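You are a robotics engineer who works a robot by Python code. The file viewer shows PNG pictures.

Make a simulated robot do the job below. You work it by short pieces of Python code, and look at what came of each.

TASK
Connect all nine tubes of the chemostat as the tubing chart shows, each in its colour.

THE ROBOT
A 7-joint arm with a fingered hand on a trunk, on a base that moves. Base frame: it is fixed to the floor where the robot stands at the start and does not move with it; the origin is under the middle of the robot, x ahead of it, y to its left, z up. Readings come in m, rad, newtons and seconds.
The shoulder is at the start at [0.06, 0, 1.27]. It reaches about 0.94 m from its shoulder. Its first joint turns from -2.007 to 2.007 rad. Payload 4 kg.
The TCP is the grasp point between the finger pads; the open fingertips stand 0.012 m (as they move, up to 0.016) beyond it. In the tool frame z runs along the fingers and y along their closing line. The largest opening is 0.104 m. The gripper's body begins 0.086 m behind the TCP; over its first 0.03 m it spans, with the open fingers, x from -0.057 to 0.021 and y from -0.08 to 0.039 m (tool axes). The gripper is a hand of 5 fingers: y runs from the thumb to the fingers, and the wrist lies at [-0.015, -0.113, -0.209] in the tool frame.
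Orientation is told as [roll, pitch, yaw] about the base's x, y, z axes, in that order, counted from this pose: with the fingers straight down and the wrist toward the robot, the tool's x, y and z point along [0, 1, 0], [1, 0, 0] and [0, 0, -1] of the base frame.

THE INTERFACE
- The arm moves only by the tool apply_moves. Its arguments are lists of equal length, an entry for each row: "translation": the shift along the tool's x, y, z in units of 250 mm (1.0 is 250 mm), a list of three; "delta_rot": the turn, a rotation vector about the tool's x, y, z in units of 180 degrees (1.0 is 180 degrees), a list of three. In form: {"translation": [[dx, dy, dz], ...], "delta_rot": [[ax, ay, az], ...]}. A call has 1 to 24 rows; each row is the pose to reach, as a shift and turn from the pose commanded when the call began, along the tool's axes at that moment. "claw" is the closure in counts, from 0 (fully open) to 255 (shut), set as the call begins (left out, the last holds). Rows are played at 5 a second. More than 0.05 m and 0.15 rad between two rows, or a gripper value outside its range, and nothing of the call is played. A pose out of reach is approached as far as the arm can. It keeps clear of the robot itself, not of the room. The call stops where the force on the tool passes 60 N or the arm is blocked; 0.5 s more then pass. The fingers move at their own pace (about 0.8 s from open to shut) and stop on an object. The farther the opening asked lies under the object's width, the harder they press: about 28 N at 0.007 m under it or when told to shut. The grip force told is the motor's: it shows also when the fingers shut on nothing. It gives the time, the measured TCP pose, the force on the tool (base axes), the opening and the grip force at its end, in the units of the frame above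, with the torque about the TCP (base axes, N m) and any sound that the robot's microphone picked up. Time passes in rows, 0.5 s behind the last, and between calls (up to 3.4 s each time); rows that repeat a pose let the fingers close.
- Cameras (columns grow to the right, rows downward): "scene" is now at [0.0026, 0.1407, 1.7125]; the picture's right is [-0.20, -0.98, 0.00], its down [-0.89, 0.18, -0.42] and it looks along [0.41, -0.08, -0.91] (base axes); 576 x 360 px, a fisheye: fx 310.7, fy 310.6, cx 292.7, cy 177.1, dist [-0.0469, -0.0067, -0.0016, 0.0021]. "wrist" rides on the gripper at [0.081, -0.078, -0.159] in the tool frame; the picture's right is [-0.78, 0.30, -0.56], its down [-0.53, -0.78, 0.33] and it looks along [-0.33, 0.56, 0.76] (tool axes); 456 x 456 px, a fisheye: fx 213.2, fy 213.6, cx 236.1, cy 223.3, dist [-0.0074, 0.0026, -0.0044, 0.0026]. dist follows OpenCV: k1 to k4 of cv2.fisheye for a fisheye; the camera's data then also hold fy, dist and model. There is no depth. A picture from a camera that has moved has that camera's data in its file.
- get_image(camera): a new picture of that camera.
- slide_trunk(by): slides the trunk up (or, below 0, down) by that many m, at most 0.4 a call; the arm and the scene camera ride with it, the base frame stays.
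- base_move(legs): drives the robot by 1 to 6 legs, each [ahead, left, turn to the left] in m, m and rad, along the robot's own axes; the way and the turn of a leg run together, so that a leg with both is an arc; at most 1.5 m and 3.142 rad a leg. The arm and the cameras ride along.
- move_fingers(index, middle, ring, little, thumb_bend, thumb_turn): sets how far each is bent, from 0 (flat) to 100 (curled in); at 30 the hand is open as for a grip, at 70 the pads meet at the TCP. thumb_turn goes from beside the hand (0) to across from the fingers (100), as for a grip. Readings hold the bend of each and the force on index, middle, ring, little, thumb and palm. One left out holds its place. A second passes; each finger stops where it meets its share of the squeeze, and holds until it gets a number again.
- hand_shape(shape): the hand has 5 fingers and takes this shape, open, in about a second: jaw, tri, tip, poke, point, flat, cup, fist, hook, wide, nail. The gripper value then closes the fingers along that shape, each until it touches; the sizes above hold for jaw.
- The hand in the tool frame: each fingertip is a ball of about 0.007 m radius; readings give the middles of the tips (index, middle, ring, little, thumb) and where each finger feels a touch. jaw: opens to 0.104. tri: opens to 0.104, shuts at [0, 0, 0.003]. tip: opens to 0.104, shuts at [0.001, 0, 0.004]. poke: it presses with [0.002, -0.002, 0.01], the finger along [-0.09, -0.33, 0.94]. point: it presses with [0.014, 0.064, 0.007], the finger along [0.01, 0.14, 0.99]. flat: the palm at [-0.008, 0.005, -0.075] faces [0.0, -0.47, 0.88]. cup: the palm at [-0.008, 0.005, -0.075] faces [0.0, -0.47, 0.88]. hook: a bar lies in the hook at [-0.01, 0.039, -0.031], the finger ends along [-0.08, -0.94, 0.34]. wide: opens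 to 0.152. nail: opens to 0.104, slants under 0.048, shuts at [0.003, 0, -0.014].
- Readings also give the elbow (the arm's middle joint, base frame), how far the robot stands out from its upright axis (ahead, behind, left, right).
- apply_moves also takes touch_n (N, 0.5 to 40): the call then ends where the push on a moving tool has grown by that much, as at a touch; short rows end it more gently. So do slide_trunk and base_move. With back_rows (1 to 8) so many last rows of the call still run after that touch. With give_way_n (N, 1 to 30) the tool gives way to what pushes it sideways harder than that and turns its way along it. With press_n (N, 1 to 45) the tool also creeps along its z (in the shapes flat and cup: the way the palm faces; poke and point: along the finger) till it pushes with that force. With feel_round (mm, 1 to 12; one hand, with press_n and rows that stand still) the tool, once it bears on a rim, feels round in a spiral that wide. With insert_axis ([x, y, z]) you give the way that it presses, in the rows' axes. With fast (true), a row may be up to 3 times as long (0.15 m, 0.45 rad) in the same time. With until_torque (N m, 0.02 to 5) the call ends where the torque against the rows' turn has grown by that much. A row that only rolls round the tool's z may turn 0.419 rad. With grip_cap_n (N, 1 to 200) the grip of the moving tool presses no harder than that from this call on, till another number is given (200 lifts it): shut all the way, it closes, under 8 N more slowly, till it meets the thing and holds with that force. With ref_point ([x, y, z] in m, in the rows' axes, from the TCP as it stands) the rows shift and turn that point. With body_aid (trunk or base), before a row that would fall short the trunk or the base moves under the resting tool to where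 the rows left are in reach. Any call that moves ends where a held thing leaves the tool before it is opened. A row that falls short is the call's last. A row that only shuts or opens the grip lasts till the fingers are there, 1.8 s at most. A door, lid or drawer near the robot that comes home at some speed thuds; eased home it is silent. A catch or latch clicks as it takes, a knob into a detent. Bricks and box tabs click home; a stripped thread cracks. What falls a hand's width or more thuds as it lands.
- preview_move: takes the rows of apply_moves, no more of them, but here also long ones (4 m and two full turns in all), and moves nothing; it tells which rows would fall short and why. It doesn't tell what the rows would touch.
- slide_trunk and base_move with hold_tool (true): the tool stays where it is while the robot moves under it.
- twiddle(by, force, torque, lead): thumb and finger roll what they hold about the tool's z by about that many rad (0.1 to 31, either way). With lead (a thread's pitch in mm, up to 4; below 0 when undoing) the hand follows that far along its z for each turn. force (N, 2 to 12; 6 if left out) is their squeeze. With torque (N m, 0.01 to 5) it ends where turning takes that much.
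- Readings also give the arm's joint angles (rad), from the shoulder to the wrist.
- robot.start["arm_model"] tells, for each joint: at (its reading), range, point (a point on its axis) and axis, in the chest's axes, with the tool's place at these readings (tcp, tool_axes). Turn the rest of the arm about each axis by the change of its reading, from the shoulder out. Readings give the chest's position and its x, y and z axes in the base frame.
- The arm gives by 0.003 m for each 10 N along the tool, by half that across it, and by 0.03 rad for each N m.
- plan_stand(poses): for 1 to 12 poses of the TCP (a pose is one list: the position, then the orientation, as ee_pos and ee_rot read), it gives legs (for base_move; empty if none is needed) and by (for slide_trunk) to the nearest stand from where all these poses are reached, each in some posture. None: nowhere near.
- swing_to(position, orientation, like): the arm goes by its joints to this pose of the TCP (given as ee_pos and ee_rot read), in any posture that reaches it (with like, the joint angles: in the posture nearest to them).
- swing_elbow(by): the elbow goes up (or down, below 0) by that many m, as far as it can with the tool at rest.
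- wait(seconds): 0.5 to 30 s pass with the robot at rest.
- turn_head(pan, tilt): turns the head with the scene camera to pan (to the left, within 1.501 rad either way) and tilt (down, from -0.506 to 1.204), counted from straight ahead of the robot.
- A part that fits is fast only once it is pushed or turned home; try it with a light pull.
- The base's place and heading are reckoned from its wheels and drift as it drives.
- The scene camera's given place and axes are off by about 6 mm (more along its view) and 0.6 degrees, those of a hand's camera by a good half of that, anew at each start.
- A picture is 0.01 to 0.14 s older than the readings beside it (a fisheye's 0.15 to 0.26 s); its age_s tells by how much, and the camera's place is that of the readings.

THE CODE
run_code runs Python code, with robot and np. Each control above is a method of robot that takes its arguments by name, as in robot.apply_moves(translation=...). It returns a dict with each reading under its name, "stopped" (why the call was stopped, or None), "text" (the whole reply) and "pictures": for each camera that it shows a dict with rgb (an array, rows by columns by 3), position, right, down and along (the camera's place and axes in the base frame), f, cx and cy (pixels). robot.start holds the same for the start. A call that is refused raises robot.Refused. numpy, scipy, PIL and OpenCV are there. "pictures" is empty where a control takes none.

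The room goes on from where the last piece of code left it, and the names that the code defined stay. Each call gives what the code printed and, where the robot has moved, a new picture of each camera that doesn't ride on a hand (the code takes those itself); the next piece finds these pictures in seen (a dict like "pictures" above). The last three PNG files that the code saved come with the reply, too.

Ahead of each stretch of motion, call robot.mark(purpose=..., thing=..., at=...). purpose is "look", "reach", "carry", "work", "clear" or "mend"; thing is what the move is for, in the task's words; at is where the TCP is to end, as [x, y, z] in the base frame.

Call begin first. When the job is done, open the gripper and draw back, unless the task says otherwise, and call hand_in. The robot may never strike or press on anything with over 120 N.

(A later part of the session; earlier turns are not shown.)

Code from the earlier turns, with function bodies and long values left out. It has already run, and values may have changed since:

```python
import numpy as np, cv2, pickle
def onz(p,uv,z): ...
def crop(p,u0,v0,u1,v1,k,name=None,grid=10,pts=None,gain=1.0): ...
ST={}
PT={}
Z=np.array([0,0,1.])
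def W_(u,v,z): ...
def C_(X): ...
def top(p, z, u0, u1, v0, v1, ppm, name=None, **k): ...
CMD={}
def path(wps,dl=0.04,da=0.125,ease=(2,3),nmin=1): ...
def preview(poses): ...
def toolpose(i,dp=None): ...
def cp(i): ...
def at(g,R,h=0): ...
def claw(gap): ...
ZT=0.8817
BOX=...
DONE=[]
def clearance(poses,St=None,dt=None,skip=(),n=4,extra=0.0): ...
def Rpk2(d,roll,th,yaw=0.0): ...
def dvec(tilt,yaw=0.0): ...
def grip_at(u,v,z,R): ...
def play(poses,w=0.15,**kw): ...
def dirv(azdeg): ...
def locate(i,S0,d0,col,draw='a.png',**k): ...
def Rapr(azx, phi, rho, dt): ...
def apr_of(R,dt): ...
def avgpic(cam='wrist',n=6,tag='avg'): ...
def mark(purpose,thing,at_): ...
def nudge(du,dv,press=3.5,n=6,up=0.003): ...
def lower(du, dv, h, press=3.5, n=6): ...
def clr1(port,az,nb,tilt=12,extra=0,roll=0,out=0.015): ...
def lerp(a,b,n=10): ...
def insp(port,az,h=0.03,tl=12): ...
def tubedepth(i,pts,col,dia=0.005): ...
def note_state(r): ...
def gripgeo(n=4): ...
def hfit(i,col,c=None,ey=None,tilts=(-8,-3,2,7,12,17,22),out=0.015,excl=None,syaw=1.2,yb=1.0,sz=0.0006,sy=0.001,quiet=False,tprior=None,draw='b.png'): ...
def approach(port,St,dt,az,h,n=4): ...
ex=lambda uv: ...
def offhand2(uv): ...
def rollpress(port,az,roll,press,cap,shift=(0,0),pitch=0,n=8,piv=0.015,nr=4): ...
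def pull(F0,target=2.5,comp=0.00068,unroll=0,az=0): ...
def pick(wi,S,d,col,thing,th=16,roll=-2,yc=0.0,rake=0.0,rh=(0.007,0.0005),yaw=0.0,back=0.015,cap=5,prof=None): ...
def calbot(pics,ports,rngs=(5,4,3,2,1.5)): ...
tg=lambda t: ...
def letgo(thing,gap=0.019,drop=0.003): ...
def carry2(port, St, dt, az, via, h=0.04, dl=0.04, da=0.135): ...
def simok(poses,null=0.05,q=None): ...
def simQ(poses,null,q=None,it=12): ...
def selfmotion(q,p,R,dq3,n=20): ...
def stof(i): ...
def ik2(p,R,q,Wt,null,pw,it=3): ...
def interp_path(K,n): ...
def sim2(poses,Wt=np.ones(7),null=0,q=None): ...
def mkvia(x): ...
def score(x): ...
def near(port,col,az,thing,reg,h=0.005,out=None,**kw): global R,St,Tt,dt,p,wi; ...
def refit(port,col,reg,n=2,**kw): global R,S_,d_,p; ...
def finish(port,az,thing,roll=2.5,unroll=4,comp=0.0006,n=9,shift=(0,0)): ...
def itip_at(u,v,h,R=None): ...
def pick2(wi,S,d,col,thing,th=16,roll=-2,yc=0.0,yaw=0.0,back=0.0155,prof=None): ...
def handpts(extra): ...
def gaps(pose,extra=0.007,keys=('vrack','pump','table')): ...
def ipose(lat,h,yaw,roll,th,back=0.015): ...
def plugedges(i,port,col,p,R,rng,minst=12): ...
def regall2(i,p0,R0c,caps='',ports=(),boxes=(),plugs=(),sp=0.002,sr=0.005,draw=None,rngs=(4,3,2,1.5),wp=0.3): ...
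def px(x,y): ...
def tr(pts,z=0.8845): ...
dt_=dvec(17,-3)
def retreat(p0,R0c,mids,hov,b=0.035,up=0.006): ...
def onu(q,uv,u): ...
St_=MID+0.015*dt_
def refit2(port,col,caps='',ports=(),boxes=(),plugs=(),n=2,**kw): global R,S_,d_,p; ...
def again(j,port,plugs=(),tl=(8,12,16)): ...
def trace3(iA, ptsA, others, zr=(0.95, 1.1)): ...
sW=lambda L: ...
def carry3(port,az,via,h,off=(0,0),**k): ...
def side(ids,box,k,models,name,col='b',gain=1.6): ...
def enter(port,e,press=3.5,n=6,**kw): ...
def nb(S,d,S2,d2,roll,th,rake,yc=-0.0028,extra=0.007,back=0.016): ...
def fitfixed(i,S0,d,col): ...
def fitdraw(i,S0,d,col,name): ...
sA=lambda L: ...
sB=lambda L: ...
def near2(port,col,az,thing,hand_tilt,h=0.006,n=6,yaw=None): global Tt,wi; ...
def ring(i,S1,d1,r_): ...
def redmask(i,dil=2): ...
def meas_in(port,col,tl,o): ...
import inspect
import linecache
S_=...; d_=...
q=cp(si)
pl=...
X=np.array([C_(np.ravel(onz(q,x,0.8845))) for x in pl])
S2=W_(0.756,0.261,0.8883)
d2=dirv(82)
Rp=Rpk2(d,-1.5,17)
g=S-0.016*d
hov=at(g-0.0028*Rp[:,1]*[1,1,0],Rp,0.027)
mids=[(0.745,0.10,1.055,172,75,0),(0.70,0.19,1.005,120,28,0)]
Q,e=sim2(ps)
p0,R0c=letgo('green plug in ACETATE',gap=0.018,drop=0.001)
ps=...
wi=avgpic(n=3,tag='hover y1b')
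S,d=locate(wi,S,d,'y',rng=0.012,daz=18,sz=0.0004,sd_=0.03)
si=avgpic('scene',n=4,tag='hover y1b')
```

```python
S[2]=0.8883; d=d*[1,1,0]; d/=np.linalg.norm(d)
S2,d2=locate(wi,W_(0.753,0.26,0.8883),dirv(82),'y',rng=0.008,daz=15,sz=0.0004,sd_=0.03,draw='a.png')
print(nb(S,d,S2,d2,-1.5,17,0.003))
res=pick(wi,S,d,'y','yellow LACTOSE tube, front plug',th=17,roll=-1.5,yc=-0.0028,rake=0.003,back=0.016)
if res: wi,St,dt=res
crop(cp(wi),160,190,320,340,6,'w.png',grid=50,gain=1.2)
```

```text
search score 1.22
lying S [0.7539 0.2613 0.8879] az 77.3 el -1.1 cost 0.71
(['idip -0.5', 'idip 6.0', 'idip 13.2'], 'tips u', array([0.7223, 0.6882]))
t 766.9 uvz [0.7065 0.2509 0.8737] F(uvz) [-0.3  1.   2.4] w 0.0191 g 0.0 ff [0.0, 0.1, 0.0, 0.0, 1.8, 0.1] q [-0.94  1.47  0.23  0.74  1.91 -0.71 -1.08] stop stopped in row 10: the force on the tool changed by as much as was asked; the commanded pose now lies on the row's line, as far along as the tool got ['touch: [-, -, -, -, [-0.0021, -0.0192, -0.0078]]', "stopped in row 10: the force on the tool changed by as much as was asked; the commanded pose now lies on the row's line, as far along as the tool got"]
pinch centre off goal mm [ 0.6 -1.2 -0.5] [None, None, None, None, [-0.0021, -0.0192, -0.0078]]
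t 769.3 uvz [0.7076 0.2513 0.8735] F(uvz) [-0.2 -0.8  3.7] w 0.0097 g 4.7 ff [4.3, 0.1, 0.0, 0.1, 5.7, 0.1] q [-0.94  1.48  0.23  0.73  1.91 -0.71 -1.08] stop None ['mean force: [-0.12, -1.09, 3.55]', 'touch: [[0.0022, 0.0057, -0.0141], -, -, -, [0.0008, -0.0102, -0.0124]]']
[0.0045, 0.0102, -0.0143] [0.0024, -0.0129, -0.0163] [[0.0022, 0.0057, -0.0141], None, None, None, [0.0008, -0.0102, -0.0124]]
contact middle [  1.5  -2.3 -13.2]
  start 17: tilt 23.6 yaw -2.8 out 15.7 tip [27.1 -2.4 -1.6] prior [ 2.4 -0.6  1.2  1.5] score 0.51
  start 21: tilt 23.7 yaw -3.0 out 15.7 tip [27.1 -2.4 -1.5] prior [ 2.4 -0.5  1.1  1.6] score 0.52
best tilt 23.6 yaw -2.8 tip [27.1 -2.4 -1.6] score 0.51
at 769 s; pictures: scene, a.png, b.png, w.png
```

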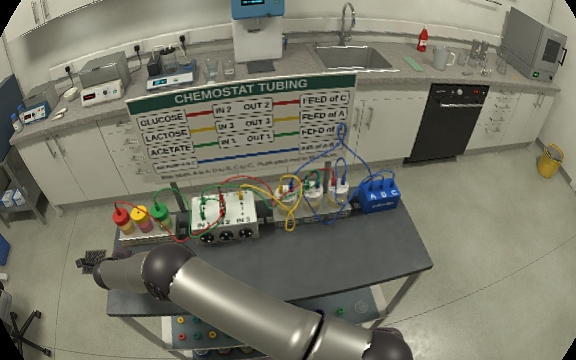

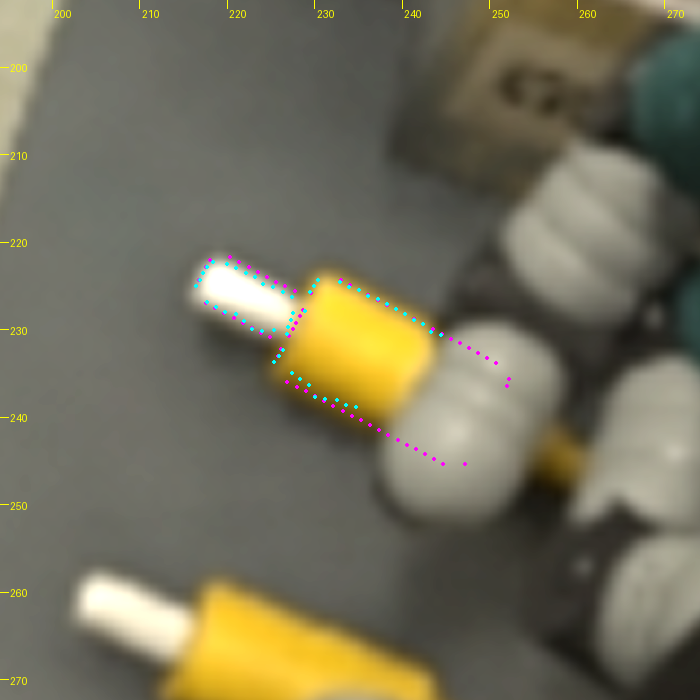

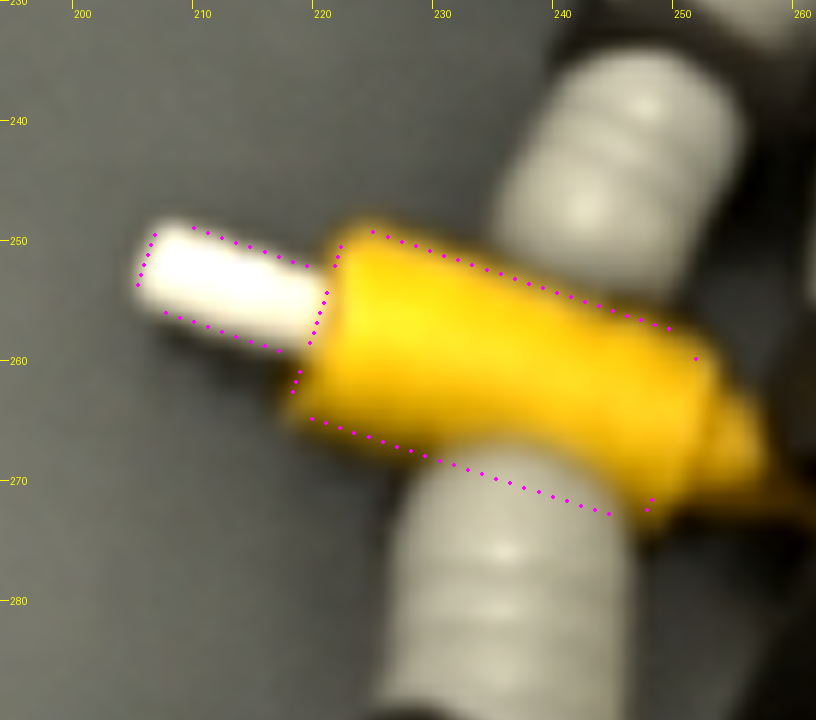

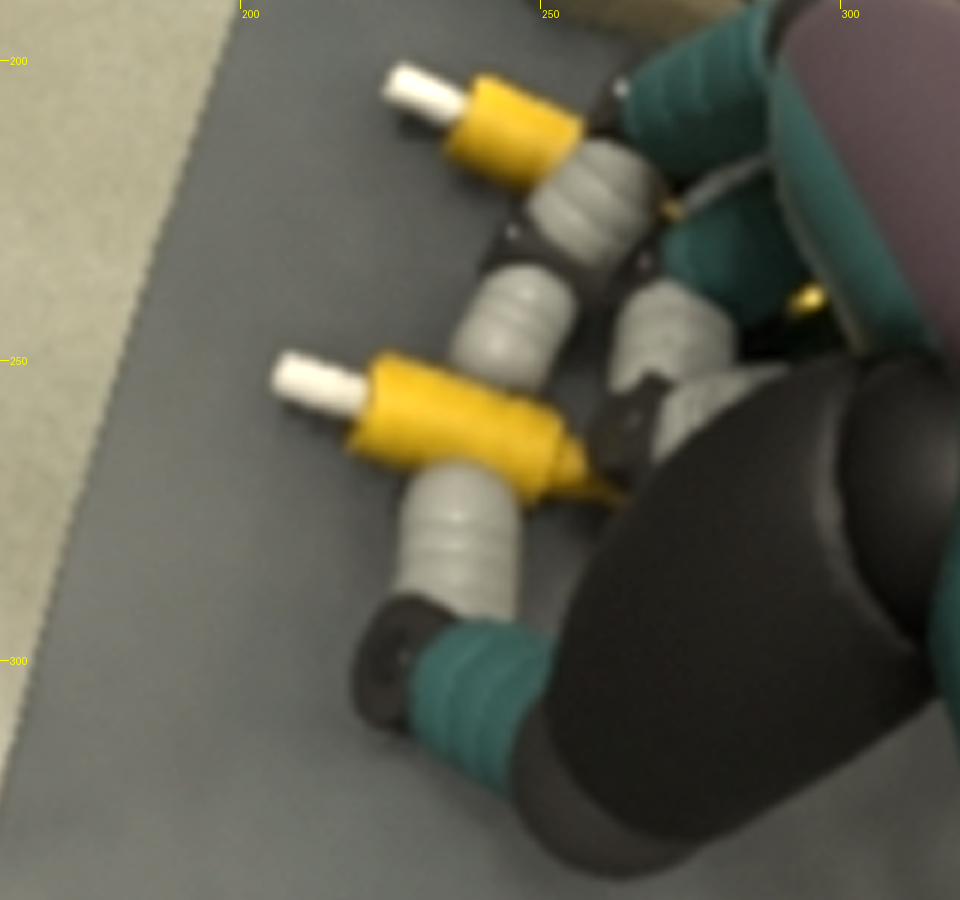

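```python
for az in (-5,0,5,12):
  for tl in (3,12,20):
    print(az,tl,end=' '); clearance([insp('IN3',az,-0.012,tl)],n=5)
AZ=3
via=[(0.05,0.706,0.251,0.893,82,1,2),(0.17,0.675,0.20,0.94,100,5,1),(0.38,0.635,0.04,0.97,140,12,0),(0.58,0.645,-0.15,0.99,163,27,0),(0.8,0.725,-0.195,1.025,177,70,0)]
poses=carry3('IN3',AZ,via,h=0.028,dl=0.045,da=0.14); print(len(poses))
clearance(poses,St_,dt_,n=6); Q,e=sim2(poses); print(np.round(Q[::2],2),e); pv=preview(poses)
```

```text
-5 3 clearance: ['table/cam row0 4mm', 'pump/iprox row0 6mm', 'plug IN2/ipip row0 10mm', 'plug OUT3/itip row0 45mm', 'plug OUT2/idip row0 57mm']
-5 12 clearance: ['pump/itip row0 8mm', 'plug IN2/ipip row0 9mm', 'table/cam row0 30mm', 'plug OUT3/itip row0 45mm', 'plug OUT2/idip row0 57mm']
-5 20 clearance: ['pump/itip row0 8mm', 'plug IN2/ipip row0 9mm', 'plug OUT3/itip row0 46mm', 'table/cam row0 53mm', 'plug OUT2/idip row0 57mm']
0 3 clearance: ['table/cam row0 4mm', 'pump/ipip row0 7mm', 'plug IN2/imid row0 13mm', 'plug OUT3/itip row0 46mm', 'plug OUT2/idip row0 59mm']
0 12 clearance: ['pump/itip row0 8mm', 'plug IN2/imid row0 13mm', 'table/cam row0 30mm', 'plug OUT3/itip row0 46mm', 'plug OUT2/idip row0 59mm']
0 20 clearance: ['pump/itip row0 8mm', 'plug IN2/imid row0 13mm', 'plug OUT3/itip row0 47mm', 'table/cam row0 53mm', 'plug OUT2/idip row0 59mm']
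5 3 clearance: ['table/cam row0 4mm', 'pump/ipip row0 7mm', 'plug IN2/imid row0 16mm', 'plug OUT3/ttip row0 47mm', 'plug OUT2/idip row0 62mm']
5 12 clearance: ['pump/itip row0 8mm', 'plug IN2/imid row0 16mm', 'table/cam row0 30mm', 'plug OUT3/ttip row0 47mm', 'plug OUT2/idip row0 62mm']
5 20 clearance: ['pump/itip row0 8mm', 'plug IN2/imid row0 16mm', 'plug OUT3/ttip row0 47mm', 'table/cam row0 53mm', 'plug OUT2/idip row0 62mm']
12 3 clearance: ['table/cam row0 4mm', 'pump/tmeta row0 7mm', 'plug IN2/imid row0 21mm', 'plug OUT3/ttip row0 46mm', 'plug OUT2/itip row0 65mm']
12 12 clearance: ['pump/itip row0 8mm', 'plug IN2/imid row0 21mm', 'table/cam row0 30mm', 'plug OUT3/ttip row0 46mm', 'vA/tmcp row0 64mm']
12 20 clearance: ['pump/itip row0 8mm', 'plug IN2/imid row0 20mm', 'plug OUT3/ttip row0 46mm', 'table/cam row0 53mm', 'vA/tmcp row0 64mm']
start [84.4  0.1  2.4] end mismatch 0.0 0.0
24
clearance: ['table/plug row0 11mm', 'plug IN2/imid row23 27mm', 'pump/plugtip row23 28mm', 'brack/ipip row0 33mm', 'plug OUT3/plug row23 47mm', 'bG/ipip row0 48mm']
[[-0.94  1.48  0.23  0.73  1.91 -0.71 -1.08]
 [-0.92  1.37  0.26  0.82  1.93 -0.75 -1.14]
 [-0.84  1.15  0.24  1.2   1.82 -0.54 -1.21]
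 [-0.78  1.    0.18  1.47  1.64 -0.3  -1.24]
 [-0.63  0.88  0.21  1.68  1.02 -0.13 -0.94]
 [-0.25  0.84  0.48  1.86  0.64 -0.11 -1.04]
 [ 0.09  0.81  0.65  2.01  0.38 -0.09 -1.19]
 [ 0.39  0.8   0.78  2.12  0.15 -0.09 -1.36]
 [ 0.49  0.8   0.82  2.19 -0.   -0.25 -1.49]
 [ 0.55  0.85  0.82  2.23 -0.18 -0.47 -1.6 ]
 [ 0.57  0.98  0.79  2.19 -0.4  -0.66 -1.72]
 [ 0.57  1.14  0.76  2.05 -0.65 -0.77 -1.78]
 [ 0.54  1.21  0.75  1.94 -0.73 -0.78 -1.79]] 5.847717339198364e-11
24 rows; every row is in reach
fingertips at the last pose, as now bent (base frame): [[0.809, 0.139, 1.023], [0.781, 0.111, 1.046], [0.781, 0.107, 1.064], [0.779, 0.105, 1.077], [0.817, 0.116, 1.023]]
at 769 s; pictures: scene
```

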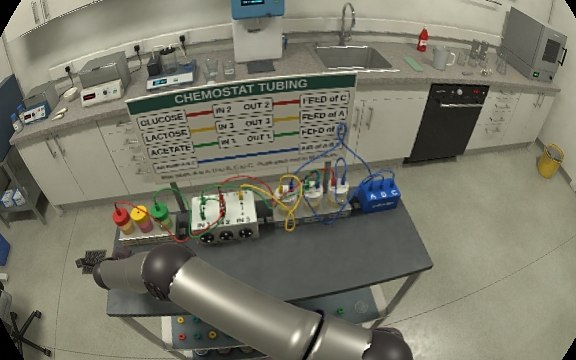

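```python
AZ=5
poses=carry3('IN3',AZ,via,h=0.028,dl=0.045,da=0.14); print(len(poses))
mark('carry','yellow tube to IN 3',insp('IN3',AZ,-0.012)[0])
r=play(poses,claw=255,grip_cap_n=13,w=0.7)
wi=avgpic(n=4,tag='IN3 hover'); crop(cp(wi),100,100,340,360,4,'w.png',grid=50,gain=1.1)
St,dt=hfit(wi,'y',*gripgeo(2),tilts=(-30,-18,-6,2,10,18,26,34))
si=avgpic('scene',n=4,tag='IN3 hover'); crop(cp(si),100,160,400,330,3,'a.png',grid=20,gain=1.2)
```

```text
start [84.4  0.1  2.4] end mismatch 0.0 0.0
24
t 774.7 uvz [ 0.8133 -0.1818  1.0206] F(uvz) [0.7 0.1 0.5] w 0.0078 g 5.6 ff [5.0, 0.1, 0.0, 0.0, 5.2, 0.0] q [ 0.59  1.25  0.79  1.93 -0.81 -0.73 -1.79] stop None ['touch: [[0.0027, 0.0063, -0.0118], -, -, -, [0.0032, -0.0066, -0.0131]]']
   err mm [-0.3 -2.5 -2.7] mrad [ 4.1 -0.1  0.5]
  start -30: tilt -22.9 yaw 1.2 out 17.4 tip [ 29.    0.9 -24.2] prior [ 2.6 -1.5  1.3  0. ] score 1.66
  start -18: tilt -6.3 yaw -2.0 out 12.2 tip [ 26.3  -1.7 -15. ] prior [ 1.5 -0.5 -0.2  0. ] score 1.44
  start -6: tilt -5.3 yaw -1.9 out 12.1 tip [ 26.2  -1.7 -14.5] prior [ 1.5 -0.4 -0.2  0. ] score 1.45
  start 2: tilt 16.0 yaw -4.5 out 15.4 tip [28.5 -4.4 -4.5] prior [ 0.1  0.2 -1.2  0. ] score 0.70
  start 10: tilt 15.7 yaw -4.5 out 15.4 tip [28.5 -4.4 -4.6] prior [ 0.1  0.2 -1.3  0. ] score 0.69
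  start 18: tilt 15.9 yaw -4.5 out 15.4 tip [28.5 -4.5 -4.6] prior [ 0.1  0.1 -1.3  0. ] score 0.68
  start 26: tilt 25.4 yaw -1.0 out 15.8 tip [27.4 -2.7 -0.3] prior [ 0.2 -0.1  2.   0. ] score 0.72
  start 34: tilt 25.3 yaw -1.1 out 15.8 tip [27.4 -2.7 -0.3] prior [ 0.2 -0.1  1.9  0. ] score 0.70
best tilt 15.9 yaw -4.5 tip [28.5 -4.5 -4.6] score 0.68
at 775 s; pictures: scene, w.png, b.png, a.png
```

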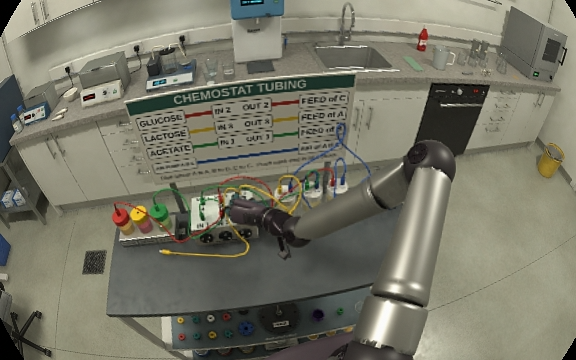

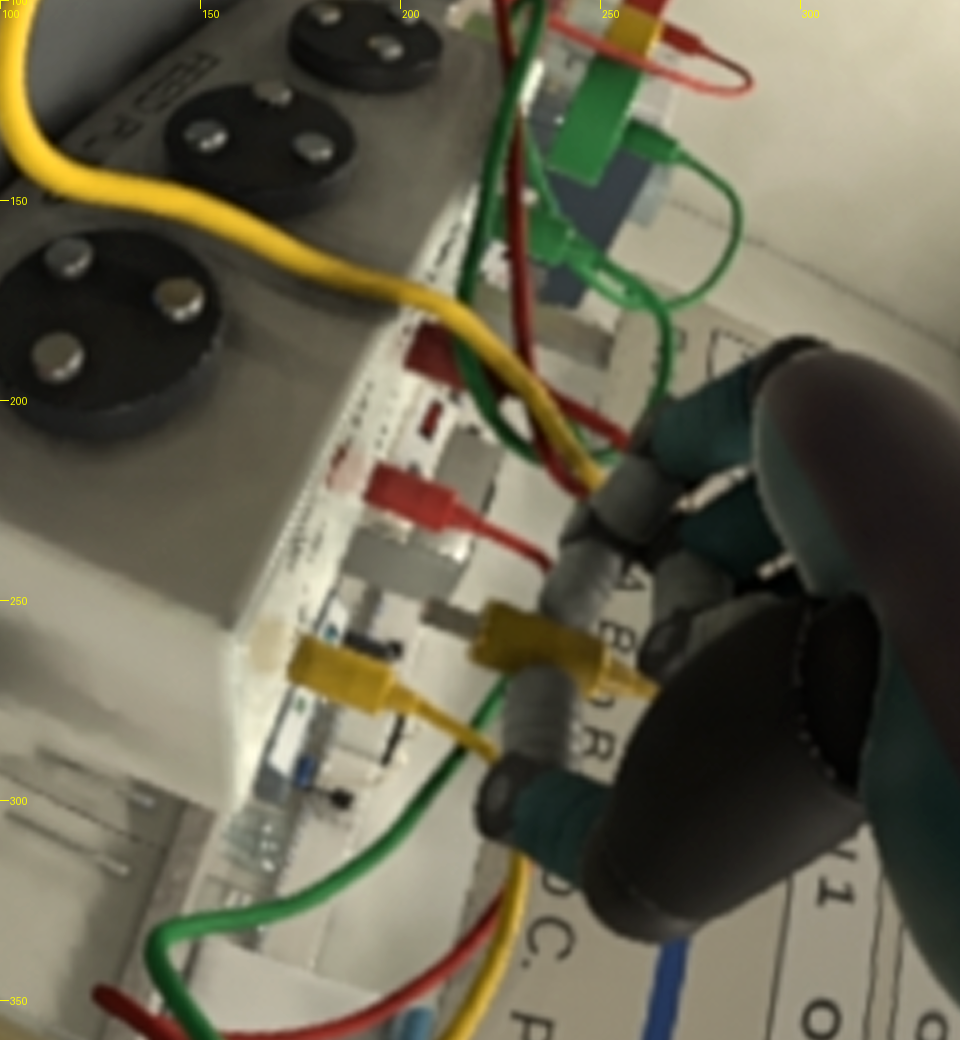

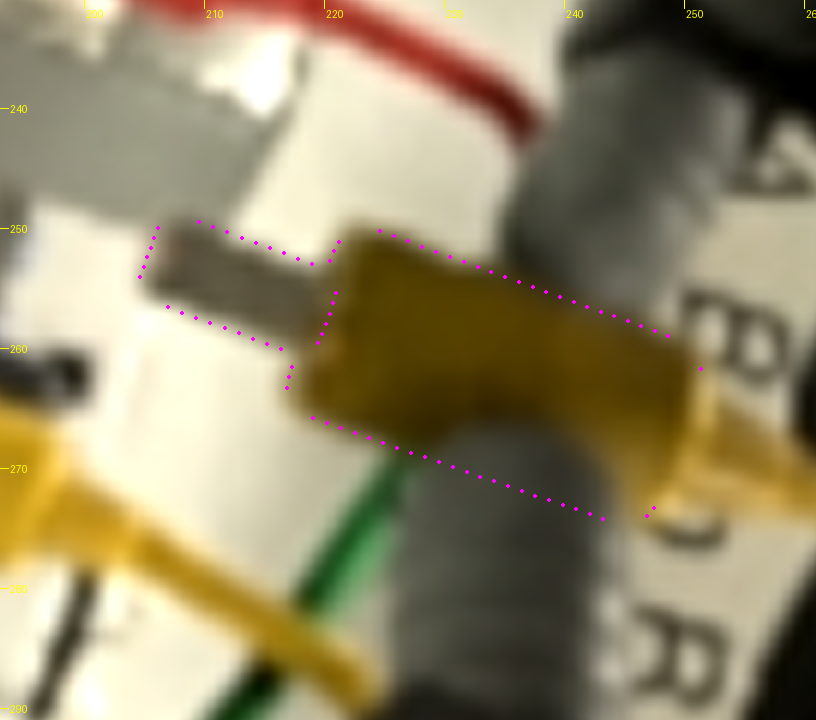

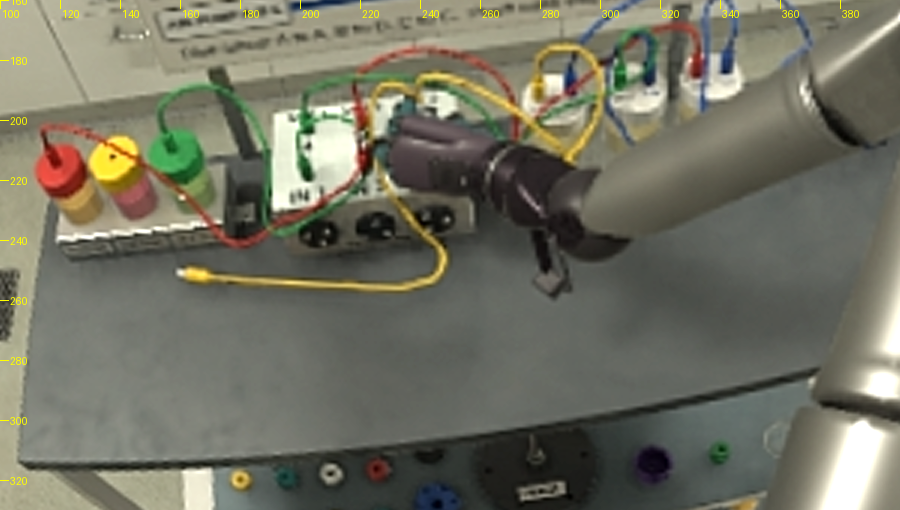

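```python
LM=('',(),['pump'],[('OUT2','r'),('OUT3','y'),('IN2','r')])
p,R=regall2(wi,CMD['p'],CMD['R'],*LM,draw='c.png')
print('tip-port',C_(p+R@(St+0.012*dt)-PT['IN3'])*1000,C_(R@dt))
dt=dvec(16.5,-3.5); St=np.array([0.0285,-0.0042,-0.0043])-0.012*dt
r=near('IN3','y',AZ,'yellow tube into IN 3',None)
refit2('IN3','y',*LM,tprior=(16.5,2.5))
```

```text
regall2 shift [-0.5 -1.7 -2.2] mrad [ 8.  -6.5  8.8] sd [0.18 0.23 0.2 ] cost 0.82 n 208 {}
tip-port [ 1.8267 -4.437  23.913 ] [-0.0094 -0.0172 -0.9998]
clearance: ['pump/tprox row5 8mm', 'plug IN2/imid row5 17mm', 'table/cam row5 38mm']
t 775.9 uvz [ 0.8118 -0.1774  1.0027] F(uvz) [ 0.   0.6 -0.1] w 0.0078 g 6.2 ff [4.9, 0.0, 0.1, 0.1, 5.1, 0.0] q [ 0.56  1.29  0.77  1.92 -0.8  -0.76 -1.82] stop None ['touch: [[0.0025, 0.0059, -0.0113], -, -, -, [0.0031, -0.007, -0.0126]]']
   err mm [0.9 1.3 2.3] mrad [-7.   5.3 -4.9]
regall2 shift [1.1 1.4 1.5] mrad [-3.4  5.8  6.9] sd [0.16 0.2  0.05] cost 0.77 n 205 {}
[  2.9  -0.4 -12.2] [0.017 0.999 0.043]
  start 12: tilt 20.3 yaw -1.8 out 14.7 tip [27.8 -3.1 -1.9] prior [-0.6  0.6 -0.9  1.5] score 0.60
  start 16: tilt 20.2 yaw -1.9 out 14.7 tip [27.8 -3.1 -2. ] prior [-0.6  0.6 -0.9  1.5] score 0.64
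  start 19: tilt 20.3 yaw -1.8 out 14.7 tip [27.8 -3.1 -1.9] prior [-0.6  0.6 -0.9  1.5] score 0.59
best tilt 20.3 yaw -1.8 tip [27.8 -3.1 -1.9] score 0.59
tip-port [3.3737 2.5416 6.6194] [ 0.0586  0.0306 -0.9978]
at 776 s; pictures: scene, w.png, a.png, b.png
```

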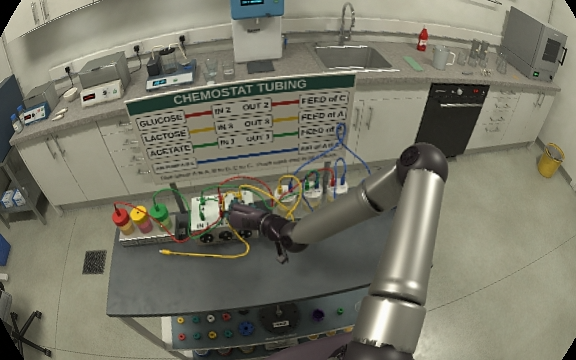

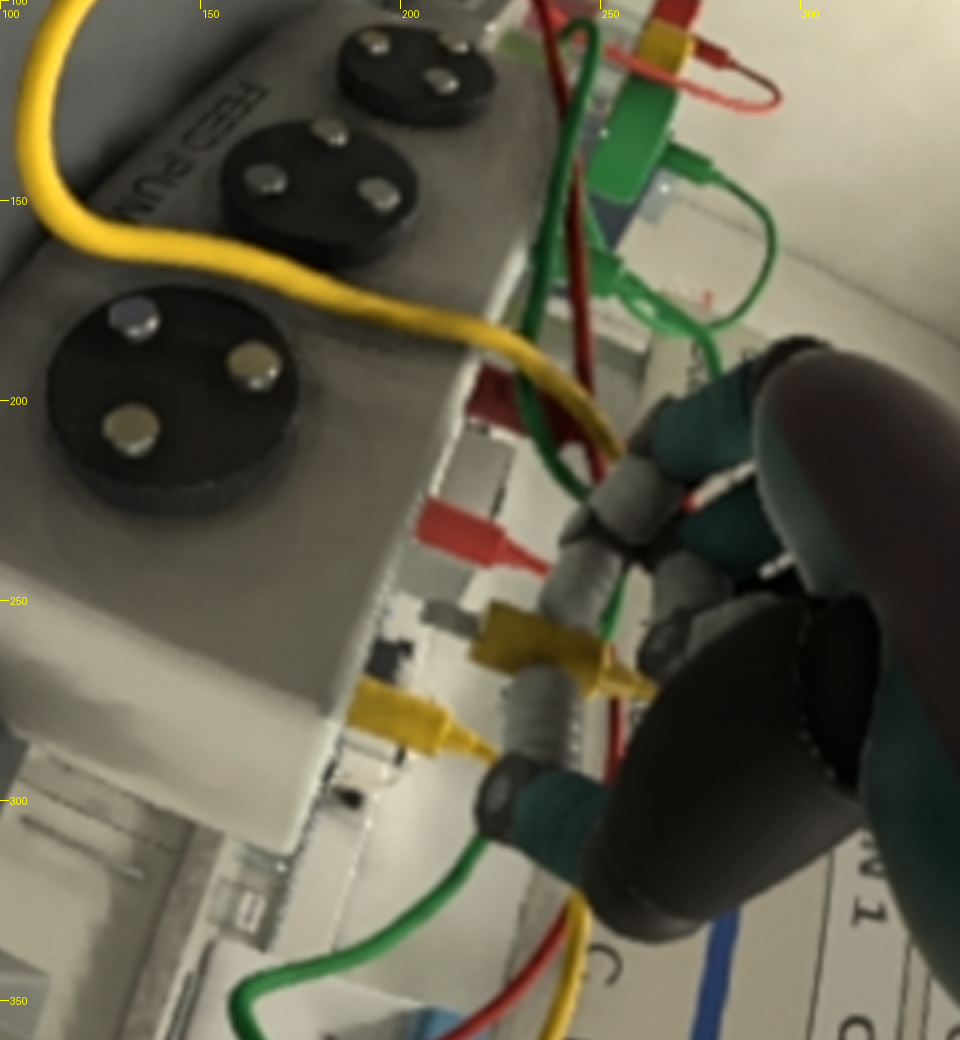

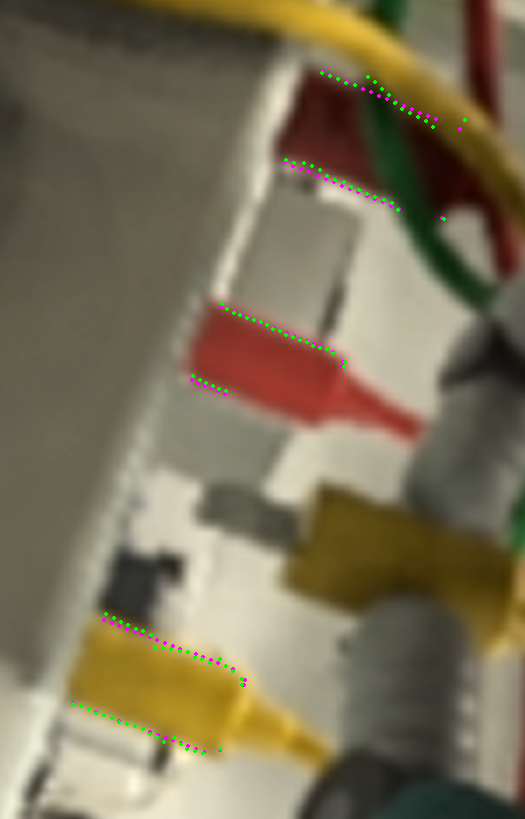

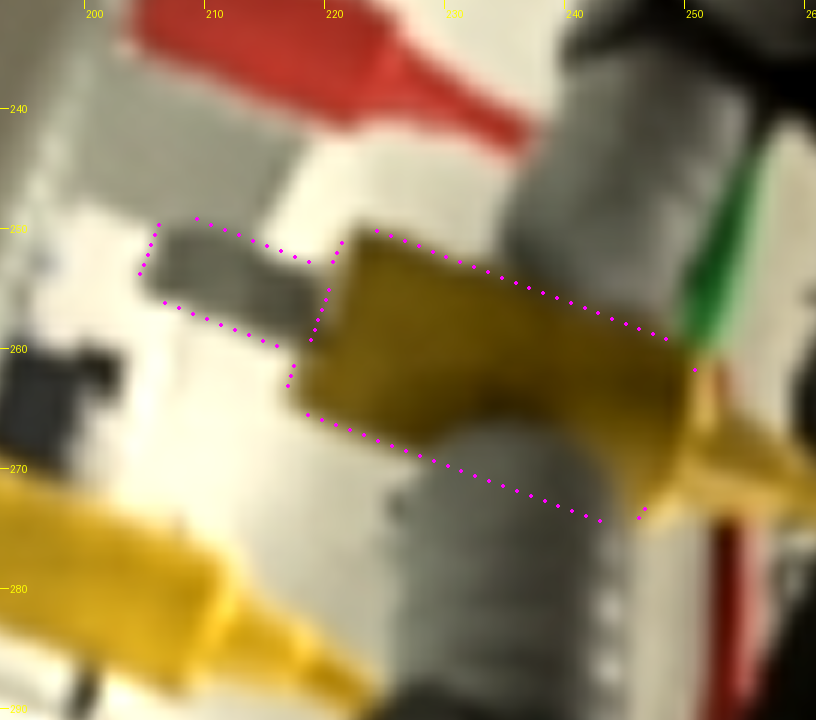

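```python
St=(St+S_)/2; dt=(dt+d_)/np.linalg.norm(dt+d_); Tt=St+0.012*dt; e=C_(p+R@Tt-PT['IN3']); print(e*1000)
dep=enter('IN3',e,n=5)
if dep>0.0025: r=finish('IN3',AZ,'yellow tube in IN 3',roll=4,comp=0.0006)
wi=avgpic(n=3,tag='IN3 in'); crop(cp(wi),100,100,340,360,4,'w.png',grid=50,gain=1.1)
p,R=regall2(wi,*toolpose(wi)[:2],'',(),['pump'],[('OUT3','y'),('IN2','r')]); c_,e_=gripgeo(1)
print('grip',np.round(C_(p+R@c_-PT['IN3'])*1000,1),'tip if unmoved',np.round(C_(p+R@Tt-PT['IN3'])*1000,1),DONE)
```

```text
[2.1797 1.8776 6.5937]
t 777.7 uvz [ 0.8092 -0.1804  0.9918] F(uvz) [-0.2 -1.5  3.7] w 0.0077 g 12.8 ff [9.3, 0.0, 0.1, 0.1, 9.9, 0.1] q [ 0.56  1.31  0.75  1.91 -0.82 -0.78 -1.82] stop None ['mean force: [0.01, -0.38, 3.19]', 'touch: [[0.0013, 0.0051, -0.0099], -, -, -, [0.0048, -0.0081, -0.0109]]']
depth by readings 4.3 mm [0.0035, 0.0095, -0.0133] [0.0035, -0.0133, -0.0153] None
t 780.1 uvz [ 0.8091 -0.1803  0.9816] F(uvz) [ 0.4 -3.7 16.3] w 0.0062 g 24.0 ff [20.5, 0.0, 0.1, 0.0, 23.2, 0.1] q [ 0.58  1.38  0.75  1.87 -0.9  -0.81 -1.76] stop None ['mean force: [1.29, -3.34, 12.22]', 'touch: [[0.0016, 0.0046, -0.0107], -, -, -, [0.0037, -0.0093, -0.0099]]', 'heard: snap']
sank 10.3 [0.0035, 0.0095, -0.0133] [0.001, -0.0127, -0.0153] M about grip uvz [-0.1   -0.087 -0.025] heard snap
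t 781.9 uvz [ 0.8096 -0.179   0.9859] F(uvz) [ 0.2 -1.2 -2.7] w 0.0062 g 9.2 ff [7.7, 0.0, 0.1, 0.0, 9.9, 0.0] q [ 0.56  1.33  0.74  1.9  -0.83 -0.79 -1.81] stop None ['mean force: [1.09, -0.83, -2.92]', 'touch: [[0.0019, 0.0048, -0.011], -, -, -, [0.0073, -0.0079, -0.0103]]']
   err mm [ 0.7  2.7 -7.4] mrad [-4.8  5.2 -4.9]
rose 4.3 None mean F [1.09, -0.83, -2.92] [0.0039, 0.0092, -0.0145]
regall2 shift [ 0.8 -0.9 -1.7] mrad [-7.  -7.  12.6] sd [0.25 0.3  0.11] cost 0.79 n 120 {}
grip [-0.3  0.2 13.4] tip if unmoved [  0.3  -0.6 -11.4] ['OUT2', 'FC', 'AC', 'PC', 'IN2', 'GLU', 'AB', 'PB', 'FB', 'OUT1', 'PA', 'AA', 'FA', 'OUT3', 'IN1', 'ACE', 'IN3']
at 782 s; pictures: scene, w.png
```

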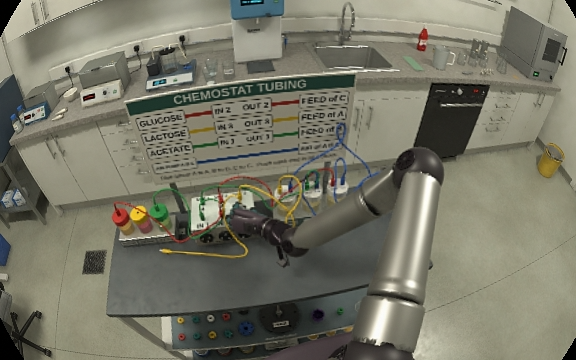

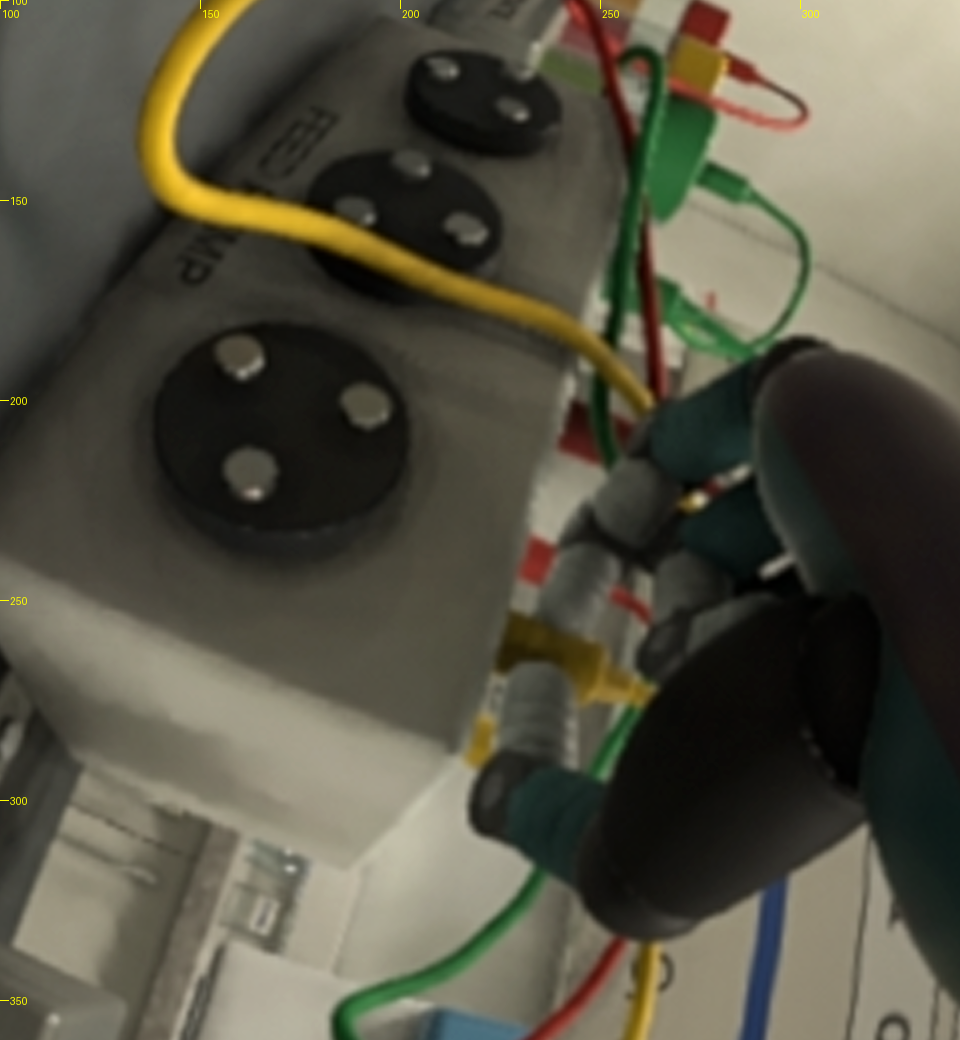

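```python
si=avgpic('scene',n=8,tag='IN3 done'); q=cp(si); crop(q,140,190,270,270,8,'c.png',grid=10,gain=1.2)
S,d=locate(si,np.ravel(onz(q,(162,251),0.8883)),dirv(85),'y',rng=0.012,daz=20,sz=0.0004,sd_=0.03)
for x in [(170,252),(185,253.5),(200,254.5),(220,256),(235,256.5)]: print(np.round(C_(np.ravel(onz(q,x,0.8845))),3))
crop(cp(wi),0,0,456,456,2,'w.png',grid=50,gain=1.1)
```

```text
search score 0.97
lying S [0.7557 0.0947 0.8883] az 74.8 el 0.1 cost 0.18
[0.749 0.07  0.884]
[0.737 0.018 0.884]
[ 0.727 -0.031  0.884]
[ 0.713 -0.095  0.884]
[ 0.704 -0.141  0.884]
at 782 s; pictures: c.png, a.png, w.png
```

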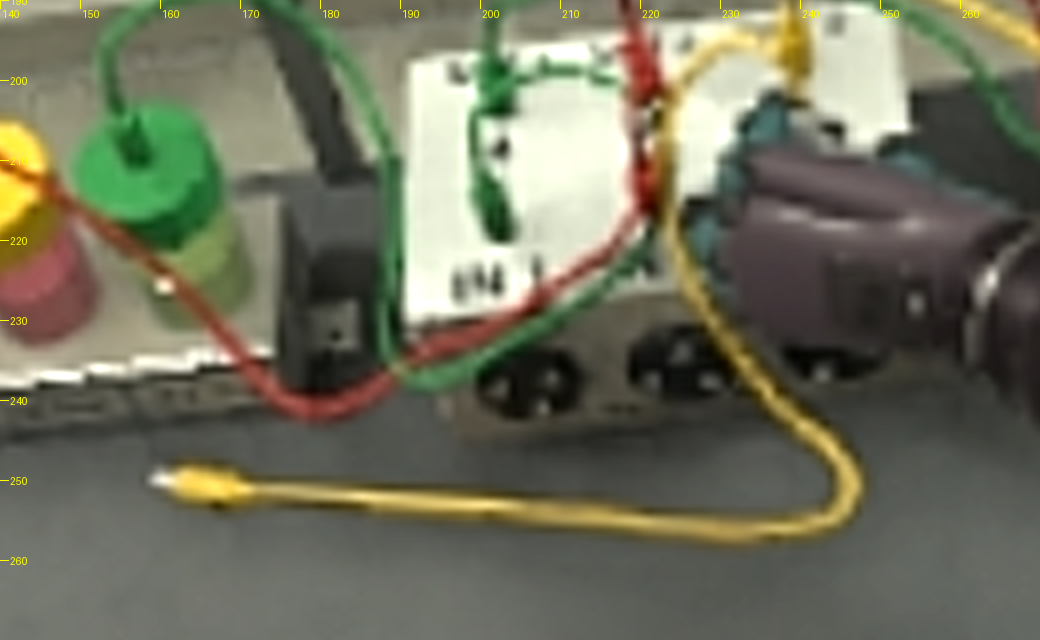

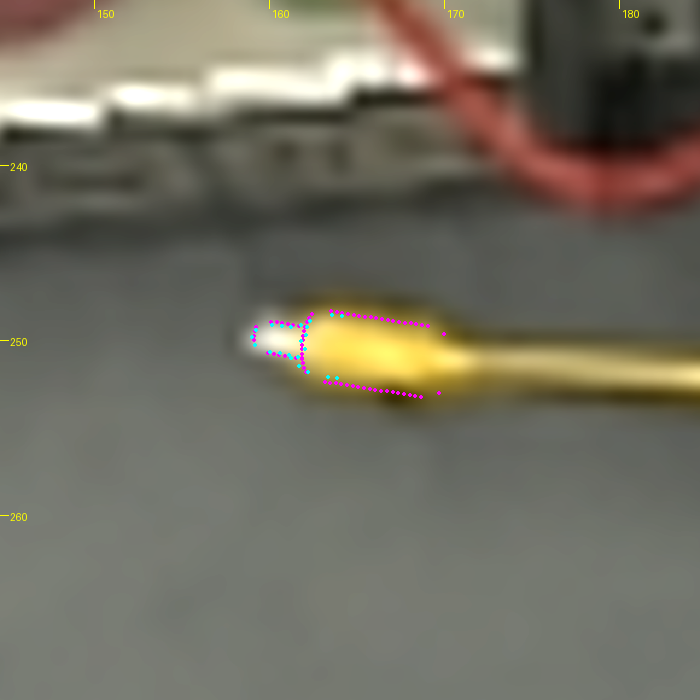

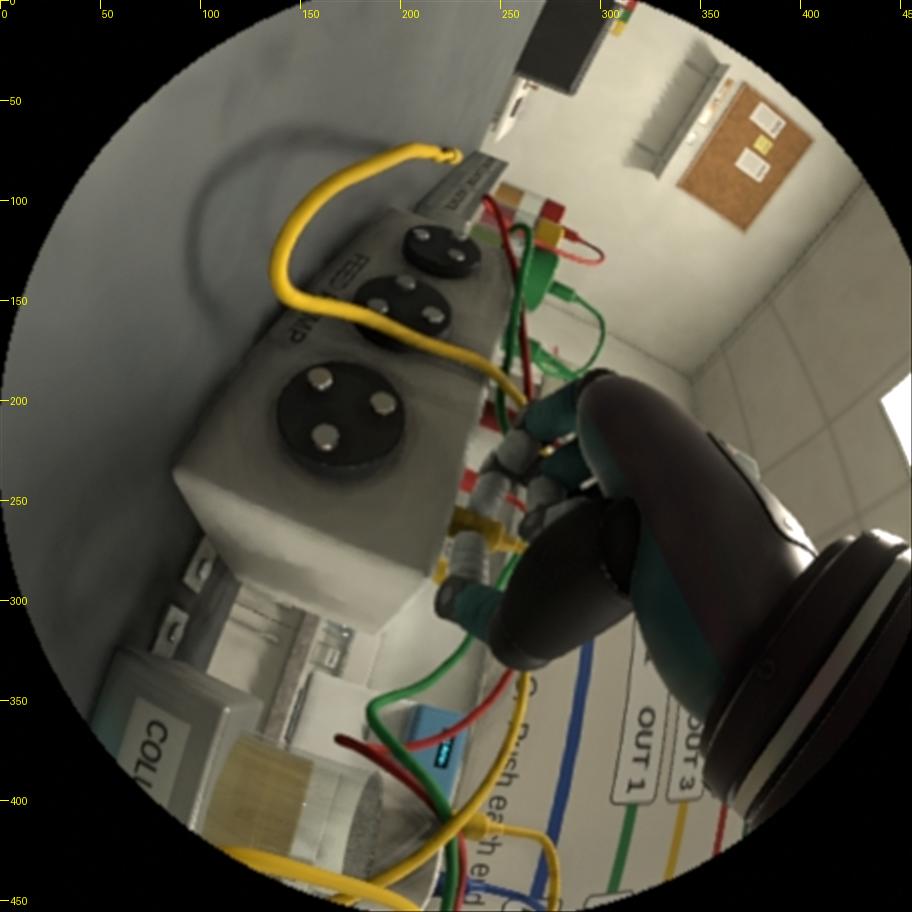

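```python
Rs_=Rpk2(dirv(90),2.5,10); IT=np.array([0.006,0.059,0.003])
hov=itip_at(0.762,0.083,0.024)
for nm,x in (('itip',IT),('ttip',[0,-0.06,0.002]),('knuckle',[0.008,0.03,-0.07]),('ring kn',[-0.04,0.03,-0.06])): print(nm,np.round(C_(itip_at(0.7735,0.082,0.002)[0]+Rs_@np.array(x)),4))
p0=CMD['p']-0.002*Z; R0c=CMD['R'].copy()
mids=[(0.72,-0.155,1.03,170,72,0),(0.655,-0.04,0.995,125,22,0)]
ps=path([(p0-0.035*R0c[:,2]*[1,1,0]+0.012*Z,R0c)]+[grip_at(m[0],m[1],m[2],Rapr(*m[3:],dt_)) for m in mids]+[itip_at(0.722,0.068,0.04),hov],dl=0.043,da=0.138); print(len(ps))
for j,(a,b) in enumerate(ps): print(j,np.round(C_(a),3),np.round(C_(a+b@IT),3),np.round(C_(a+b@np.array([0.081,-0.078,-0.159])),3))
clearance(ps,n=6,extra=0.007)
Q,e=sim2(ps); print(np.round(Q[::3],2),e); pv=preview(ps[:24])
```

```text
itip [0.7735 0.082  0.8907]
ttip [0.6546 0.0759 0.8958]
knuckle [0.7477 0.0713 0.9641]
ring kn [0.7469 0.0258 0.946 ]
21
0 [ 0.796 -0.18   0.99 ] [ 0.793 -0.121  0.987] [ 0.626 -0.268  0.954]
1 [ 0.77  -0.181  1.   ] [ 0.767 -0.122  0.996] [ 0.599 -0.268  0.965]
2 [ 0.752 -0.173  1.014] [ 0.754 -0.114  1.01 ] [ 0.571 -0.245  0.997]
3 [ 0.743 -0.165  1.021] [ 0.75  -0.106  1.018] [ 0.556 -0.221  1.024]
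4 [ 0.733 -0.155  1.025] [ 0.745 -0.097  1.021] [ 0.544 -0.196  1.047]
5 [ 0.721 -0.145  1.024] [ 0.737 -0.088  1.02 ] [ 0.533 -0.171  1.065]
6 [ 0.71  -0.134  1.021] [ 0.73  -0.078  1.017] [ 0.525 -0.147  1.081]
7 [ 0.699 -0.123  1.017] [ 0.723 -0.069  1.014] [ 0.521 -0.126  1.096]
8 [ 0.689 -0.112  1.013] [ 0.716 -0.06   1.01 ] [ 0.519 -0.105  1.108]
9 [ 0.679 -0.1    1.007] [ 0.711 -0.05   1.004] [ 0.52  -0.085  1.118]
10 [ 0.671 -0.087  1.001] [ 0.707 -0.04   0.998] [ 0.523 -0.065  1.126]
11 [ 0.664 -0.072  0.994] [ 0.704 -0.029  0.991] [ 0.529 -0.044  1.131]
12 [ 0.66  -0.056  0.986] [ 0.704 -0.016  0.983] [ 0.536 -0.021  1.133]
13 [ 0.659 -0.036  0.978] [ 0.708 -0.002  0.975] [0.546 0.005 1.131]
14 [ 0.659 -0.018  0.971] [0.712 0.01  0.968] [0.555 0.029 1.129]
15 [0.66  0.001 0.964] [0.715 0.023 0.961] [0.565 0.052 1.127]
16 [0.66  0.022 0.955] [0.718 0.036 0.952] [0.576 0.074 1.123]
17 [0.662 0.048 0.942] [0.72  0.056 0.938] [0.589 0.1   1.115]
18 [0.674 0.069 0.927] [0.733 0.075 0.922] [0.604 0.121 1.101]
19 [0.693 0.074 0.92 ] [0.752 0.08  0.916] [0.623 0.126 1.094]
20 [0.703 0.077 0.917] [0.762 0.083 0.913] [0.633 0.129 1.091]
clearance: ['plug IN3/itip row0 11mm', 'pump/tprox row0 14mm', 'plug IN2/idip row0 23mm', 'bA/ipip row20 40mm', 'brack/ipip row20 41mm', 'table/itip row20 42mm']
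[[ 0.56  1.33  0.74  1.9  -0.83 -0.79 -1.81]
 [ 0.54  1.19  0.79  2.14 -0.48 -0.87 -1.94]
 [ 0.36  0.99  0.89  2.18  0.23 -0.82 -1.93]
 [ 0.25  0.94  0.96  2.11  0.71 -0.74 -1.86]
 [ 0.18  1.01  1.01  2.01  1.   -0.76 -1.73]
 [ 0.05  1.16  1.05  1.88  1.07 -0.94 -1.41]
 [-0.12  1.32  1.07  1.68  1.08 -1.09 -1.06]
 [-0.19  1.41  1.04  1.46  1.1  -1.03 -1.15]] 3.852516211707418e-11
21 rows; every row is in reach
fingertips at the last pose, as now bent (base frame): [[0.638, 0.341, 0.931], [0.636, 0.319, 0.972], [0.641, 0.302, 0.976], [0.645, 0.29, 0.98], [0.617, 0.334, 0.932]]
at 782 s; pictures: scene
```

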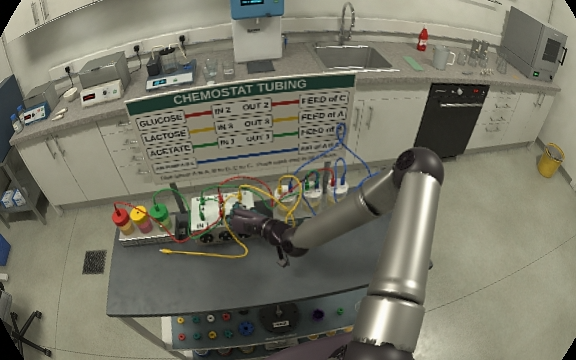

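```python
mark('clear','yellow plug in IN 3',ps[3][0]); pc=CMD['p'].copy()
r=play([(pc-0.0014*Z,R0c),(pc-0.002*Z,R0c)]+ps[:4],claw=claw(0.018),w=0)
mark('reach','yellow LACTOSE tube, last plug',itip_at(0.7735,0.082,0.002)[0])
r=play(ps[4:],claw=0,w=0.7)
wi=avgpic(n=3,tag='over y1a'); print(ST['fingertips'])
p,R=toolpose(wi)[:2]; IT=np.array(ST['fingertips'][0]); print('index tip',C_(p+R@IT))
crop(cp(wi),0,0,456,456,2,'w.png',grid=50,gain=1.1)
S,d=locate(wi,S,d,'y',rng=0.012,daz=18,sz=0.0004,sd_=0.03,mask=False)
top(cp(wi),ZT,0.66,0.82,-0.04,0.2,3600,'b.png',grid=0.02,gain=1.3,pts=[(p+R@IT)*[1,1,0]+ZT*Z])
```

```text
t 783.7 uvz [ 0.7431 -0.1647  1.0204] F(uvz) [ 0.5 -1.1 -0.2] w 0.0181 g 0.0 ff [0.0, 0.0, 0.0, 0.0, 0.0, 0.1] q [ 0.47  1.1   0.82  2.17 -0.22 -0.87 -1.94] stop None []
   err mm [ 0.3  0.3 -0.8] mrad [-2.4 -2.1 -4.6]
t 787.6 uvz [0.7035 0.0779 0.9146] F(uvz) [ 0.4 -0.1  0.1] w 0.0986 g 0.0 ff [0.1, 0.0, 0.0, 0.0, 0.0, 0.0] q [-0.2   1.4   1.02  1.46  1.1  -1.02 -1.13] stop None []
   err mm [ 0.4  1.3 -2.6] mrad [-2.1 -1.5 -0.3]
[[0.0001, 0.0584, 0.0017], [-0.0083, -0.0042, -0.0471], [-0.0243, -0.007, -0.0552], [-0.036, -0.0082, -0.0614], [0.0004, -0.0593, 0.0019]]
index tip [0.7615 0.0788 0.9106]
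search score 1.44
lying S [0.7589 0.0967 0.8879] az 73.2 el -1.0 cost 0.46
at 788 s; pictures: scene, w.png, a.png, b.png
```

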